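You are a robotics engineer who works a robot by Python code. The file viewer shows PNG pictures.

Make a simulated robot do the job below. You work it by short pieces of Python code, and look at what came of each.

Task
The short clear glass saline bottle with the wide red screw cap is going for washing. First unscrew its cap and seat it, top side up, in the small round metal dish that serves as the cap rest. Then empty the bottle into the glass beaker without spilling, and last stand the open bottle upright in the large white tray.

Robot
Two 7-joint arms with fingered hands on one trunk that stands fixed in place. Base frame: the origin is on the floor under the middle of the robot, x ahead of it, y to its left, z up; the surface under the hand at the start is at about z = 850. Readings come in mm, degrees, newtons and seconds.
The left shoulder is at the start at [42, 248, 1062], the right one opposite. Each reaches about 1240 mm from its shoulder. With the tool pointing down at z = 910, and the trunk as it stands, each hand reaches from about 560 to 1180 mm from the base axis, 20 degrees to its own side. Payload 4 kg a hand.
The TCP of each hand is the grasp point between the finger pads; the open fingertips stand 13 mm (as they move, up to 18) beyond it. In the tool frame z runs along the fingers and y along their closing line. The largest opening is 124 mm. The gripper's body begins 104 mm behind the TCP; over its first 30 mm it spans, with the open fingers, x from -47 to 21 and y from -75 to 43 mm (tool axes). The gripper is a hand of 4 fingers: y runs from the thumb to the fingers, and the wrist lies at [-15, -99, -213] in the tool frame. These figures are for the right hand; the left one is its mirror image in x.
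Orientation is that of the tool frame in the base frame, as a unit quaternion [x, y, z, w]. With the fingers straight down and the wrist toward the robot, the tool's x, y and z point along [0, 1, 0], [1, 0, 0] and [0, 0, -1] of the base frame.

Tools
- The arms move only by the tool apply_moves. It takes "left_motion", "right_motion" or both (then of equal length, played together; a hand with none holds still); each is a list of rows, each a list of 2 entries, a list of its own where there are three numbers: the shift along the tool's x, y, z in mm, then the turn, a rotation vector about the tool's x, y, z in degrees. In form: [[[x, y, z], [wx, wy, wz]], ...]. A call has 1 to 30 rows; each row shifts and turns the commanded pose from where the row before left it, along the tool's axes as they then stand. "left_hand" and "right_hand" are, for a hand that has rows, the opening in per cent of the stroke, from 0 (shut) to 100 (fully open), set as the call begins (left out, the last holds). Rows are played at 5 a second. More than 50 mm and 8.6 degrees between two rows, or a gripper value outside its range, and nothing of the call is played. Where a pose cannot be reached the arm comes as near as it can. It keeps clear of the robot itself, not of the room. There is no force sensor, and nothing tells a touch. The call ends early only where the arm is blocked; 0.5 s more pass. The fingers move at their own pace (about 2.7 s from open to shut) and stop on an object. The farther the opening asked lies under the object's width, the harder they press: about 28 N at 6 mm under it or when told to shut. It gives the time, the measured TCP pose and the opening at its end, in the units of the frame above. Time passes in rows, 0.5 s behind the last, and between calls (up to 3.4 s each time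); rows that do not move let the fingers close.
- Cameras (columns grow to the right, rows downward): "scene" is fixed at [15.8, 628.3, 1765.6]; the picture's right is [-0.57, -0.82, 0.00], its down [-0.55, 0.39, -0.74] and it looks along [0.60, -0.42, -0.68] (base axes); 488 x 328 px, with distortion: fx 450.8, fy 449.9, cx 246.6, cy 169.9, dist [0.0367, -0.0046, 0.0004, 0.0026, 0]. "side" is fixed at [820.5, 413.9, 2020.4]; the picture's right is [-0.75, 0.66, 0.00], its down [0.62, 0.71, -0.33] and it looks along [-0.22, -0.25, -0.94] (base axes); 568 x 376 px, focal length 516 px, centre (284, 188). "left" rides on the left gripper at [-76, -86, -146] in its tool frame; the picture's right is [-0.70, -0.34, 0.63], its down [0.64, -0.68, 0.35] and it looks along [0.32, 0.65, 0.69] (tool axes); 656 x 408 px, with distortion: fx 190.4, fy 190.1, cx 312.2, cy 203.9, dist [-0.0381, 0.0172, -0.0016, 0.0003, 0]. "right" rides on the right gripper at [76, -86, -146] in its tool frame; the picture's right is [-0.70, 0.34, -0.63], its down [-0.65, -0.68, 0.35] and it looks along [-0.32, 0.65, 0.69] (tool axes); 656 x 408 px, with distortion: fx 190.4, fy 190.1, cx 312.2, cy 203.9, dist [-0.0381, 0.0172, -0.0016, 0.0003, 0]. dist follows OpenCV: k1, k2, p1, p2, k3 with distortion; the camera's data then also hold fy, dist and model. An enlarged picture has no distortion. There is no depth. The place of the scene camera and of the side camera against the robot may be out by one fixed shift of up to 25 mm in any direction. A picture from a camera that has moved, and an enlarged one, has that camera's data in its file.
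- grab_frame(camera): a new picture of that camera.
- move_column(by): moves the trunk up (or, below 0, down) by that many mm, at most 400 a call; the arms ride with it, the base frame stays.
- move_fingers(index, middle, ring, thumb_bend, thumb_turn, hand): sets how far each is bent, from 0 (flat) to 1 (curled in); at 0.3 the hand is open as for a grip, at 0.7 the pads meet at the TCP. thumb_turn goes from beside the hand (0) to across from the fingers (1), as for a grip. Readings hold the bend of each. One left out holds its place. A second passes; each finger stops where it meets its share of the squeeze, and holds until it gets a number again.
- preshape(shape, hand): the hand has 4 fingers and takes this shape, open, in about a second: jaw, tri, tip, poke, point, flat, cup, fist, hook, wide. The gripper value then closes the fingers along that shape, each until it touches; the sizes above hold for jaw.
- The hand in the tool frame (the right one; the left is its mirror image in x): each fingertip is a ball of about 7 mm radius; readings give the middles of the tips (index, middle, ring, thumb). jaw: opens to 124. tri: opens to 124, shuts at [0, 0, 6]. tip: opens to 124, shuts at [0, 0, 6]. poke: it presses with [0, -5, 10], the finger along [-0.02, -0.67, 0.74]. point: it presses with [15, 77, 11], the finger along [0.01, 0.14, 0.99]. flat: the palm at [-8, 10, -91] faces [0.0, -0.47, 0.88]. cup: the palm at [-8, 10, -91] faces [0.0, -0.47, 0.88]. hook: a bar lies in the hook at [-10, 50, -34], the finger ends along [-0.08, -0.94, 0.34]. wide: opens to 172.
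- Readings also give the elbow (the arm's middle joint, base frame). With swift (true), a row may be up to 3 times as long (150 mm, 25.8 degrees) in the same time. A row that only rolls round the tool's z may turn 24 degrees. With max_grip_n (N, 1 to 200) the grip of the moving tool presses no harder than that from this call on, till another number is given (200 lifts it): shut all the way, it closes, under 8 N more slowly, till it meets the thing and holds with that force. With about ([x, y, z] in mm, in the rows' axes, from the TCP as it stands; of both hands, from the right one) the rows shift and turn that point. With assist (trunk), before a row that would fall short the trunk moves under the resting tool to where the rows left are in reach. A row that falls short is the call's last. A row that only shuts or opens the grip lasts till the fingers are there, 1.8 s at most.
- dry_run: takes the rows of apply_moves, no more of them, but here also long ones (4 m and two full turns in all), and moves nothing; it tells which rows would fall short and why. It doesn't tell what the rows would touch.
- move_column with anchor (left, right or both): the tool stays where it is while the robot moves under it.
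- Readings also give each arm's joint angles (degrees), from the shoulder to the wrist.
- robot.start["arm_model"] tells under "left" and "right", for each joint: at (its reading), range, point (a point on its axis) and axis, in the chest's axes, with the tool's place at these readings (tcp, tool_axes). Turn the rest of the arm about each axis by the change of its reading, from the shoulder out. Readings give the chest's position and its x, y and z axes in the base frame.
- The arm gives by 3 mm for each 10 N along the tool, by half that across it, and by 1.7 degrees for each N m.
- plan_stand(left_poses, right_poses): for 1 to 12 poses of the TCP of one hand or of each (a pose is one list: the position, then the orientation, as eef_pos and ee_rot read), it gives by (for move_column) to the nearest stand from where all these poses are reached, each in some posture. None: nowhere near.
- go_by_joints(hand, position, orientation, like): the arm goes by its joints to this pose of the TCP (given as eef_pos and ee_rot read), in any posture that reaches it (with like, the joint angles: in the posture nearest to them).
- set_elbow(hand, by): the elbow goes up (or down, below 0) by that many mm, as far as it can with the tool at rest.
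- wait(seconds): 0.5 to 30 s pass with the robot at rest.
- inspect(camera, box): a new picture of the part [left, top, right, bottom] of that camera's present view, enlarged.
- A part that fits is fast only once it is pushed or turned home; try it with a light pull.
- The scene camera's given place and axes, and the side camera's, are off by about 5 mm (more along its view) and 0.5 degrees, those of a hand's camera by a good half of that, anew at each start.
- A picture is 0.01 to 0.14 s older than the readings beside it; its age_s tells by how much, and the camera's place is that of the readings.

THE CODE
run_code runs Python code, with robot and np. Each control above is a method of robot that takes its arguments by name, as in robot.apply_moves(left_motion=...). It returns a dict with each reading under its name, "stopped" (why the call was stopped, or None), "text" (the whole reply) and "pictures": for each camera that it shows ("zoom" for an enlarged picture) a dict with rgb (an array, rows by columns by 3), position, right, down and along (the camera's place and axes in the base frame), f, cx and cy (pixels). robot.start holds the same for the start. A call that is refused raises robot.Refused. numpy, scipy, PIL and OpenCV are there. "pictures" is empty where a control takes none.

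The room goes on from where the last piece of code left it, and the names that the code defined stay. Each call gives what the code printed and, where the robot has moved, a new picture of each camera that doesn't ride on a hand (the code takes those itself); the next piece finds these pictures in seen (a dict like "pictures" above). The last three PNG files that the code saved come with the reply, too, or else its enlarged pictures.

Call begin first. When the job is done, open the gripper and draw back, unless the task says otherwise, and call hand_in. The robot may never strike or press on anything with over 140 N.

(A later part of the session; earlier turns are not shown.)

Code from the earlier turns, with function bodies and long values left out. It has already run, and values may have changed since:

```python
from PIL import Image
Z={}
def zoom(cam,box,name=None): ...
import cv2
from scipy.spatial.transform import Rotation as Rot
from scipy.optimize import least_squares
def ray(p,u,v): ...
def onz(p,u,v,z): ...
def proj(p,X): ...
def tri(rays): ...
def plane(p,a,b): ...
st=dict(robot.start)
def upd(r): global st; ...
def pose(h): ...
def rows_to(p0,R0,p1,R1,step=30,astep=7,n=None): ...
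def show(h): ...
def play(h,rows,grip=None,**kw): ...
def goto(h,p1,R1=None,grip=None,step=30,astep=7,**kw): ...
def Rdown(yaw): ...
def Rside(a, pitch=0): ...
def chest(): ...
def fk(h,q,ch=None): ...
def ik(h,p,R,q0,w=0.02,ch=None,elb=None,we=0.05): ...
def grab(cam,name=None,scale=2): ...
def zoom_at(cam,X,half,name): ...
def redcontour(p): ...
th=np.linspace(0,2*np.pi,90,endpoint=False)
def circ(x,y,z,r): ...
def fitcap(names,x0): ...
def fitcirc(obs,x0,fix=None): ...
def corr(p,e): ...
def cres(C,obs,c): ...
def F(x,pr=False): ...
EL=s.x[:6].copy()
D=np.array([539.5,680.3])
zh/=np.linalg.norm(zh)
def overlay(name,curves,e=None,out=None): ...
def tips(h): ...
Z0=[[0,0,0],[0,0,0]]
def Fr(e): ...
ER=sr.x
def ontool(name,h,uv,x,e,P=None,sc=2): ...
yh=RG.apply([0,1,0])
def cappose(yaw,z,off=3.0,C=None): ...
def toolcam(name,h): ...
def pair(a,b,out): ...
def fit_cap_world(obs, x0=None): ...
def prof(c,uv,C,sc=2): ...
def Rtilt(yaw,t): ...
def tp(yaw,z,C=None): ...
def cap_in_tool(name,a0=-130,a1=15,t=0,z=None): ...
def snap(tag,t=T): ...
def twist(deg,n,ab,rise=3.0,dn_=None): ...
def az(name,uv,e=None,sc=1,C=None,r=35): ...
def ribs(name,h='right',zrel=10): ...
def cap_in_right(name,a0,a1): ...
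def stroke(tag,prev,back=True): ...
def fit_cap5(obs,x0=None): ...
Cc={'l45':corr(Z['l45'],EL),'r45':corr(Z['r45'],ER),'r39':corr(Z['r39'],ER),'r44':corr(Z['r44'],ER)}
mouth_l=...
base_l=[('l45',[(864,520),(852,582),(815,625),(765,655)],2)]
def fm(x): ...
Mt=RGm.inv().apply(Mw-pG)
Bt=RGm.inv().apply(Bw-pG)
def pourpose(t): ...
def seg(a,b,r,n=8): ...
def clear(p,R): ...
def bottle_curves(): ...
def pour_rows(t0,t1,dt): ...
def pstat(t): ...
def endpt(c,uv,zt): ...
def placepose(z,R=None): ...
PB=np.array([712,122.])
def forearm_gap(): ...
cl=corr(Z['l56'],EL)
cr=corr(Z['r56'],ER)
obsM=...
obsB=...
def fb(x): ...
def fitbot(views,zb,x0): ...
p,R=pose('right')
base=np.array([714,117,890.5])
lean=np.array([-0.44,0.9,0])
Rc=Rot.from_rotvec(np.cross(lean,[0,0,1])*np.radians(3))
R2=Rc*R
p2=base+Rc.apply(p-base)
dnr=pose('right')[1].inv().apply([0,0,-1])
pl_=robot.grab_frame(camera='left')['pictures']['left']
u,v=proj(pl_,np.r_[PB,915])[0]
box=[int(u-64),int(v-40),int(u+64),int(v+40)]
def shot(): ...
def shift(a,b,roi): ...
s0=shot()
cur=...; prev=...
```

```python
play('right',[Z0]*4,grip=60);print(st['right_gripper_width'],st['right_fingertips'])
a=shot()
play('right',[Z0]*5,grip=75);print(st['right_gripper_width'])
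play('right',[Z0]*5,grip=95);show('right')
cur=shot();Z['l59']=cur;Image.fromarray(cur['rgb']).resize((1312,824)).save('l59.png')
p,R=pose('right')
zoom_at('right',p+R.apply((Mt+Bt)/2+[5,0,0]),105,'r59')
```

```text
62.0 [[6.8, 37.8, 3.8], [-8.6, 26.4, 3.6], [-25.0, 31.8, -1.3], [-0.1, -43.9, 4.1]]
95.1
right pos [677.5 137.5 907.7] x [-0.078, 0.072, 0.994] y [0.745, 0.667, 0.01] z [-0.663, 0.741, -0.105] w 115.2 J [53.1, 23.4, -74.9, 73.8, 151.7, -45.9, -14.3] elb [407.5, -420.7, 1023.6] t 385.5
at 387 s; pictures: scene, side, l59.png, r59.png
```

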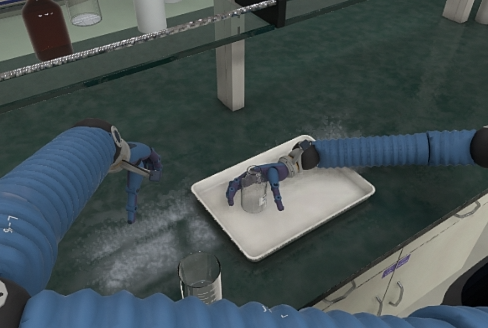

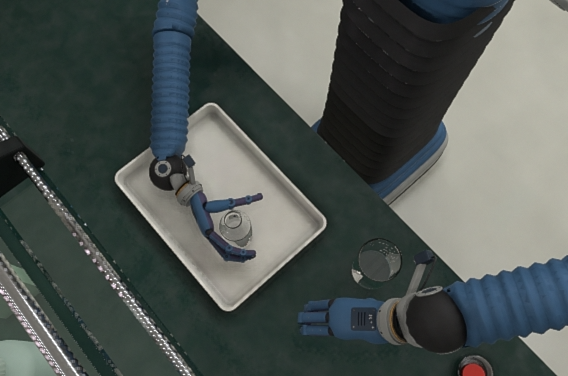

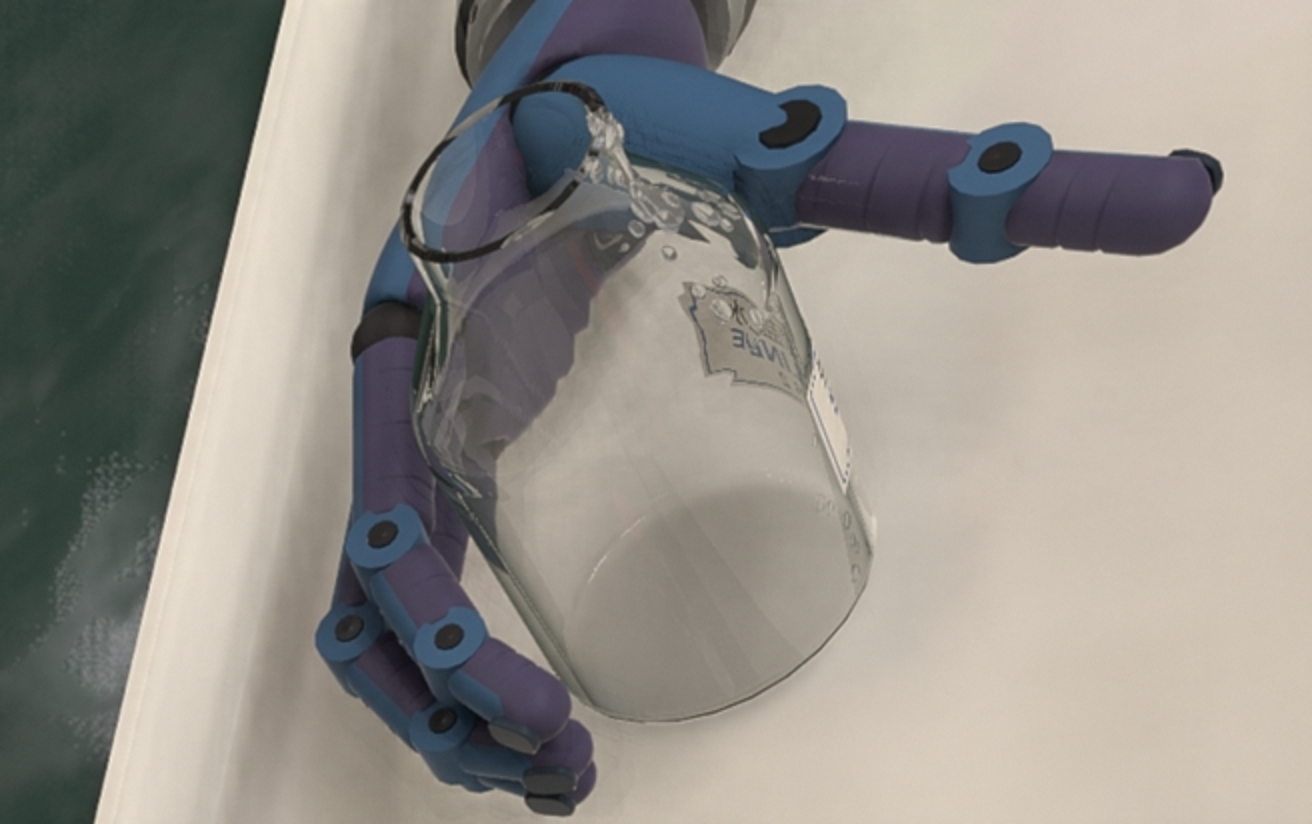

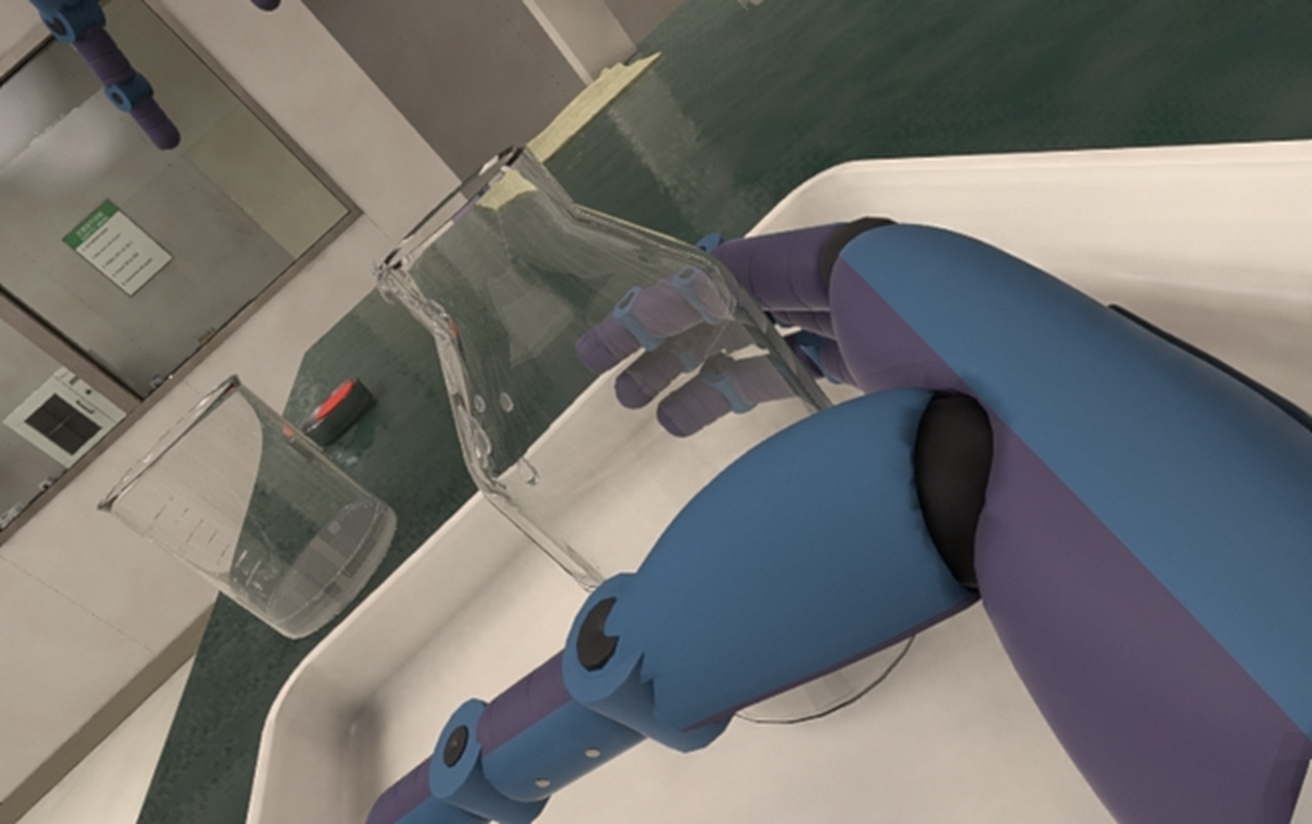

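```python
p,R=pose('right')
goto('right',p-zh*18+yh*4+[0,0,18],R,grip=100,step=5)
p,R=pose('right')
goto('right',p-zh*15+[0,0,150],R,step=15)
p,R=pose('right')
goto('right',[680,-40,1130],R,step=25)
zoom_at('left',np.r_[PB,915],45,'l60')
goto('left',[620,640,1130],Rdown(-15))
zoom_at('left',np.r_[D,865],30,'l61')
grab('left','l62')
```

```text
right pos [692.1 126.2 926.2] x [-0.078, 0.072, 0.994] y [0.745, 0.667, 0.01] z [-0.663, 0.741, -0.105] w 123.5 J [49.7, 22.3, -65.6, 73.3, 141.5, -50.1, -7.1] elb [397.3, -411.8, 1000.0] t 390.8
right pos [ 700.5  114.9 1077.3] x [-0.076, 0.069, 0.995] y [0.745, 0.666, 0.01] z [-0.662, 0.742, -0.102] w 123.5 J [58.0, 26.7, -65.1, 83.0, 140.3, -46.7, 6.2] elb [425.6, -452.5, 1066.8] t 393.5
right pos [ 680.9  -39.  1128.8] x [-0.076, 0.069, 0.995] y [0.745, 0.666, 0.01] z [-0.662, 0.742, -0.102] w 123.5 J [54.8, 39.8, -56.7, 91.0, 141.9, -54.7, 9.4] elb [367.4, -557.1, 1083.4] t 395.6
left pos [ 621.   640.8 1132.2] x [0.255, 0.967, -0.005] y [0.967, -0.255, -0.006] z [-0.008, -0.003, -1.0] w 116.0 J [-6.2, 110.5, -6.8, 104.4, 110.7, -35.9, -5.3] elb [65.8, 736.6, 1482.0] t 399.3
at 401 s; pictures: scene, side, l60.png, l61.png, l62.png
```

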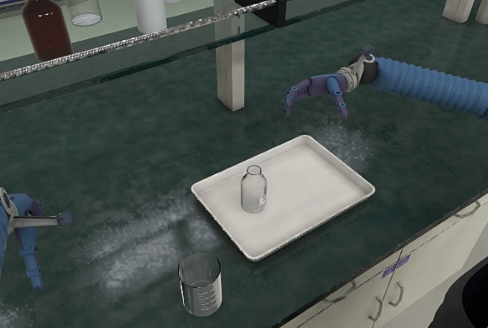

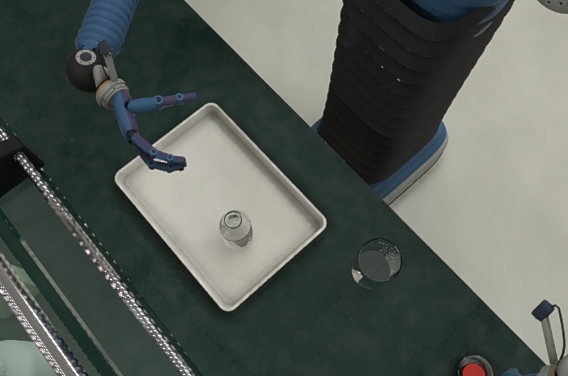

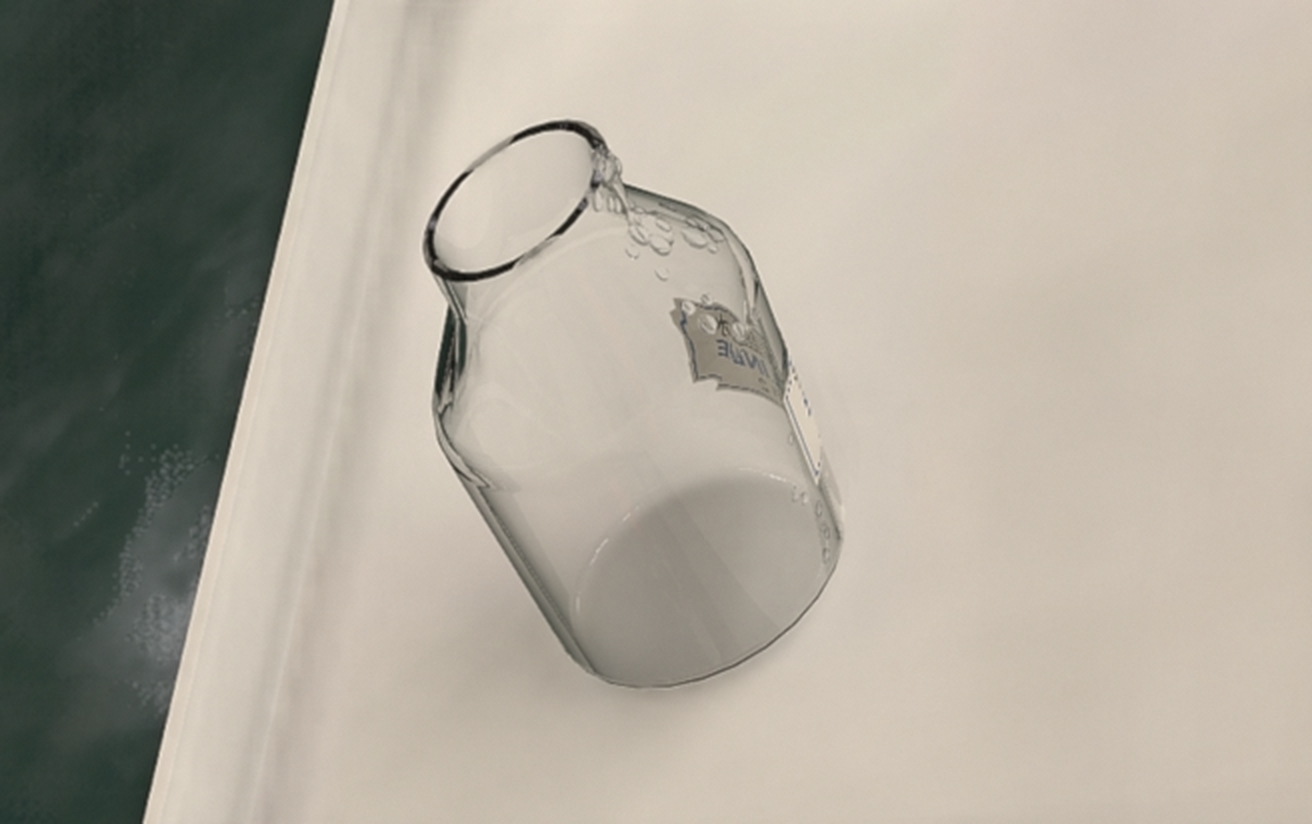

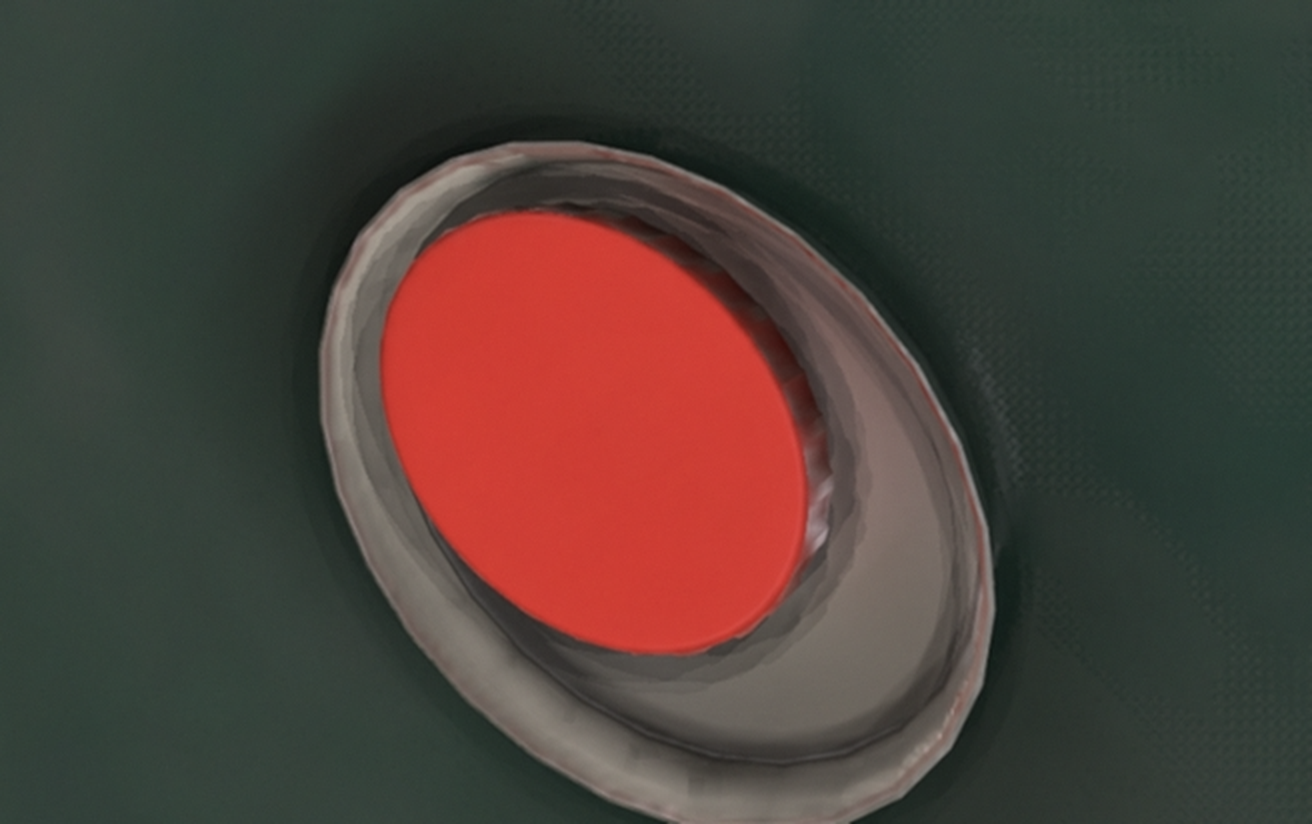

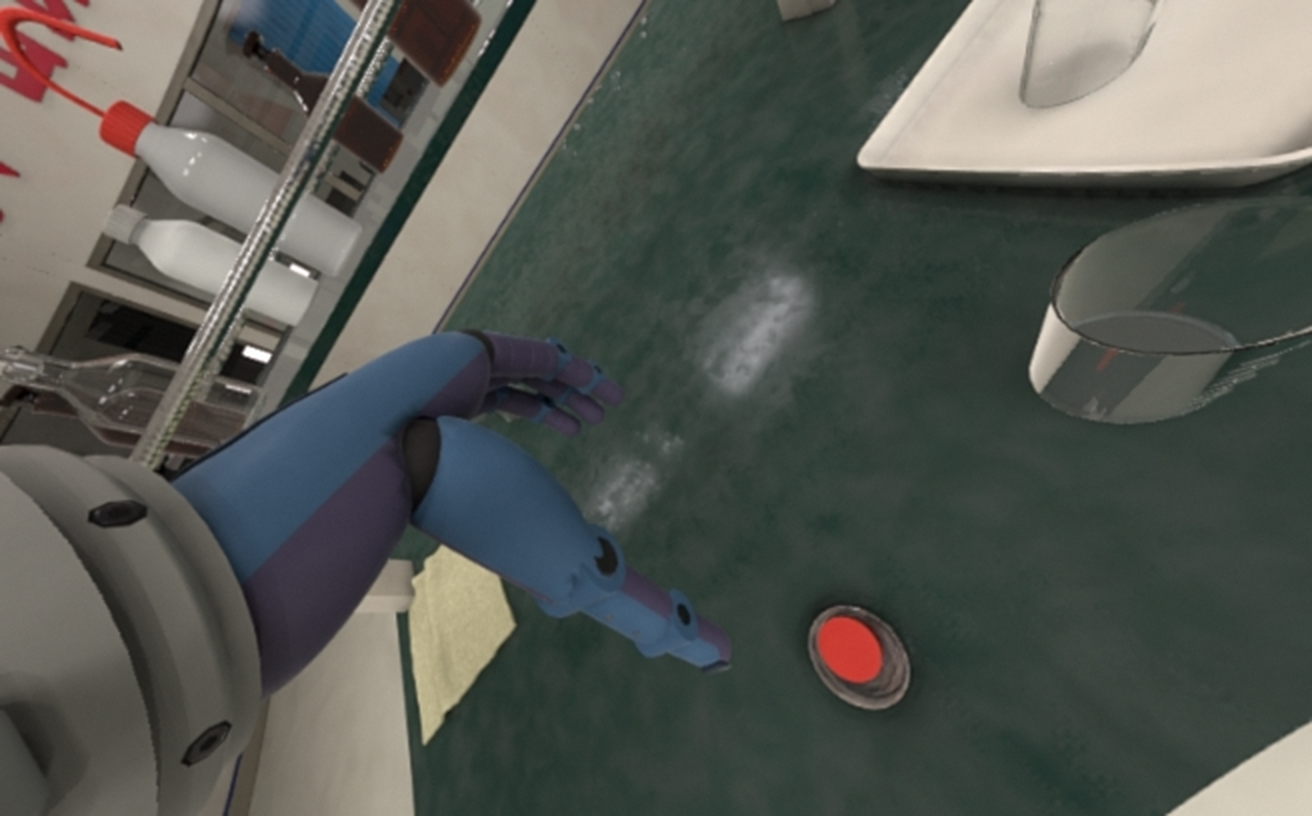

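```python
def topfit(views,rad,x0):
    def f(x):
        P=Rot.from_rotvec(np.radians([x[3],x[4],0])).apply(circ(0,0,0,rad))+x[:3];r=[]
        for c,pts in views:
            uv=(proj(c,P)*2+.5).astype(np.float32);dist=np.linalg.norm(P.mean(0)-c['position'])
            r+=[cv2.pointPolygonTest(uv.reshape(-1,1,2),(float(a),float(b)),True)/2/c['f']*dist for a,b in pts]
        return np.array(r)
    s=least_squares(f,x0,jac=lambda y:np.stack([(f(y+.05*e)-f(y-.05*e))/.1 for e in np.eye(5)],1));return s.x,round(np.abs(s.fun).mean(),2)
c61=corr(Z['l61'],EL);c44=corr(Z['l44'],EL);cr44=corr(Z['r44'],ER)
capv=[(c61,[(382,360),(415,262),(530,211),(650,246),(760,345),(808,490),(778,603),(670,655),(550,625),(435,530)]),(c44,[(485,410),(530,297),(630,247),(725,288),(768,400),(728,515),(620,562),(520,515)]),(cr44,[(537,545),(570,586),(650,553),(740,470),(803,345),(775,297),(690,333),(590,430)])]
dishv=[(c61,[(319,370),(357,236),(450,157),(570,141),(730,190),(860,290),(960,440),(995,605),(950,748),(600,797),(460,690),(345,505)]),(c44,[(441,400),(480,298),(560,222),(660,195),(745,213),(820,268),(875,362),(880,470),(835,592),(745,672),(650,691),(550,665)]),(cr44,[(429,640),(465,704),(540,686),(640,618),(760,490),(836,320),(800,257),(720,277),(600,362),(480,510)])]
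print('cap',topfit(capv,23.6,[540,680,872,0,0]));print('dish',topfit(dishv,35.9,[534,680,872,0,0]))
zoom('scene',[140,228,290,328],'sc63');zoom('side',[315,220,445,306],'sd63')
```

```text
cap (array([540.1, 681.4, 871.2,   0.4,  -0.1]), np.float64(0.83))
dish (array([534.1, 680.6, 872.2,   0.5,  -0.8]), np.float64(0.86))
sc63 (327, 488, 3) {'position': array([  15.8,  628.3, 1765.6]), 'right': array([-0.6, -0.8,  0. ]), 'down': array([-0.6,  0.4, -0.7]), 'along': array([ 0.6, -0.4, -0.7]), 'f': 1468.4, 'cx': 346.8, 'cy': -187.8, 'age_s': 0.075}
sd63 (376, 568, 3) {'position': array([ 820.5,  413.9, 2020.4]), 'right': array([-0.8,  0.7,  0. ]), 'down': array([ 0.6,  0.7, -0.3]), 'along': array([-0.2, -0.2, -0.9]), 'f': 2256.8, 'cx': -135.4, 'cy': -139.7, 'age_s': 0.084}
at 404 s; pictures: sc63.png, sd63.png
```

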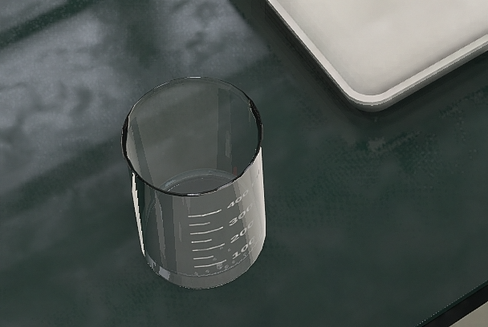

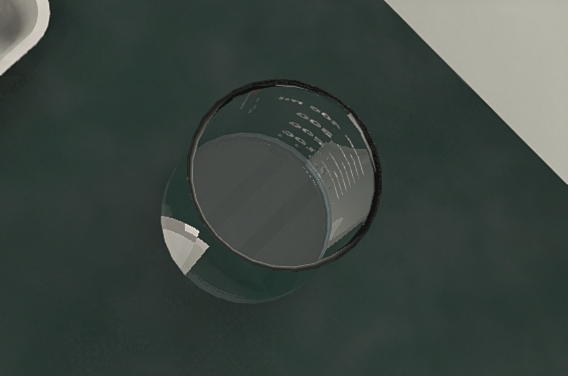

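Request:
hand_in()

```text
Handed in.
```

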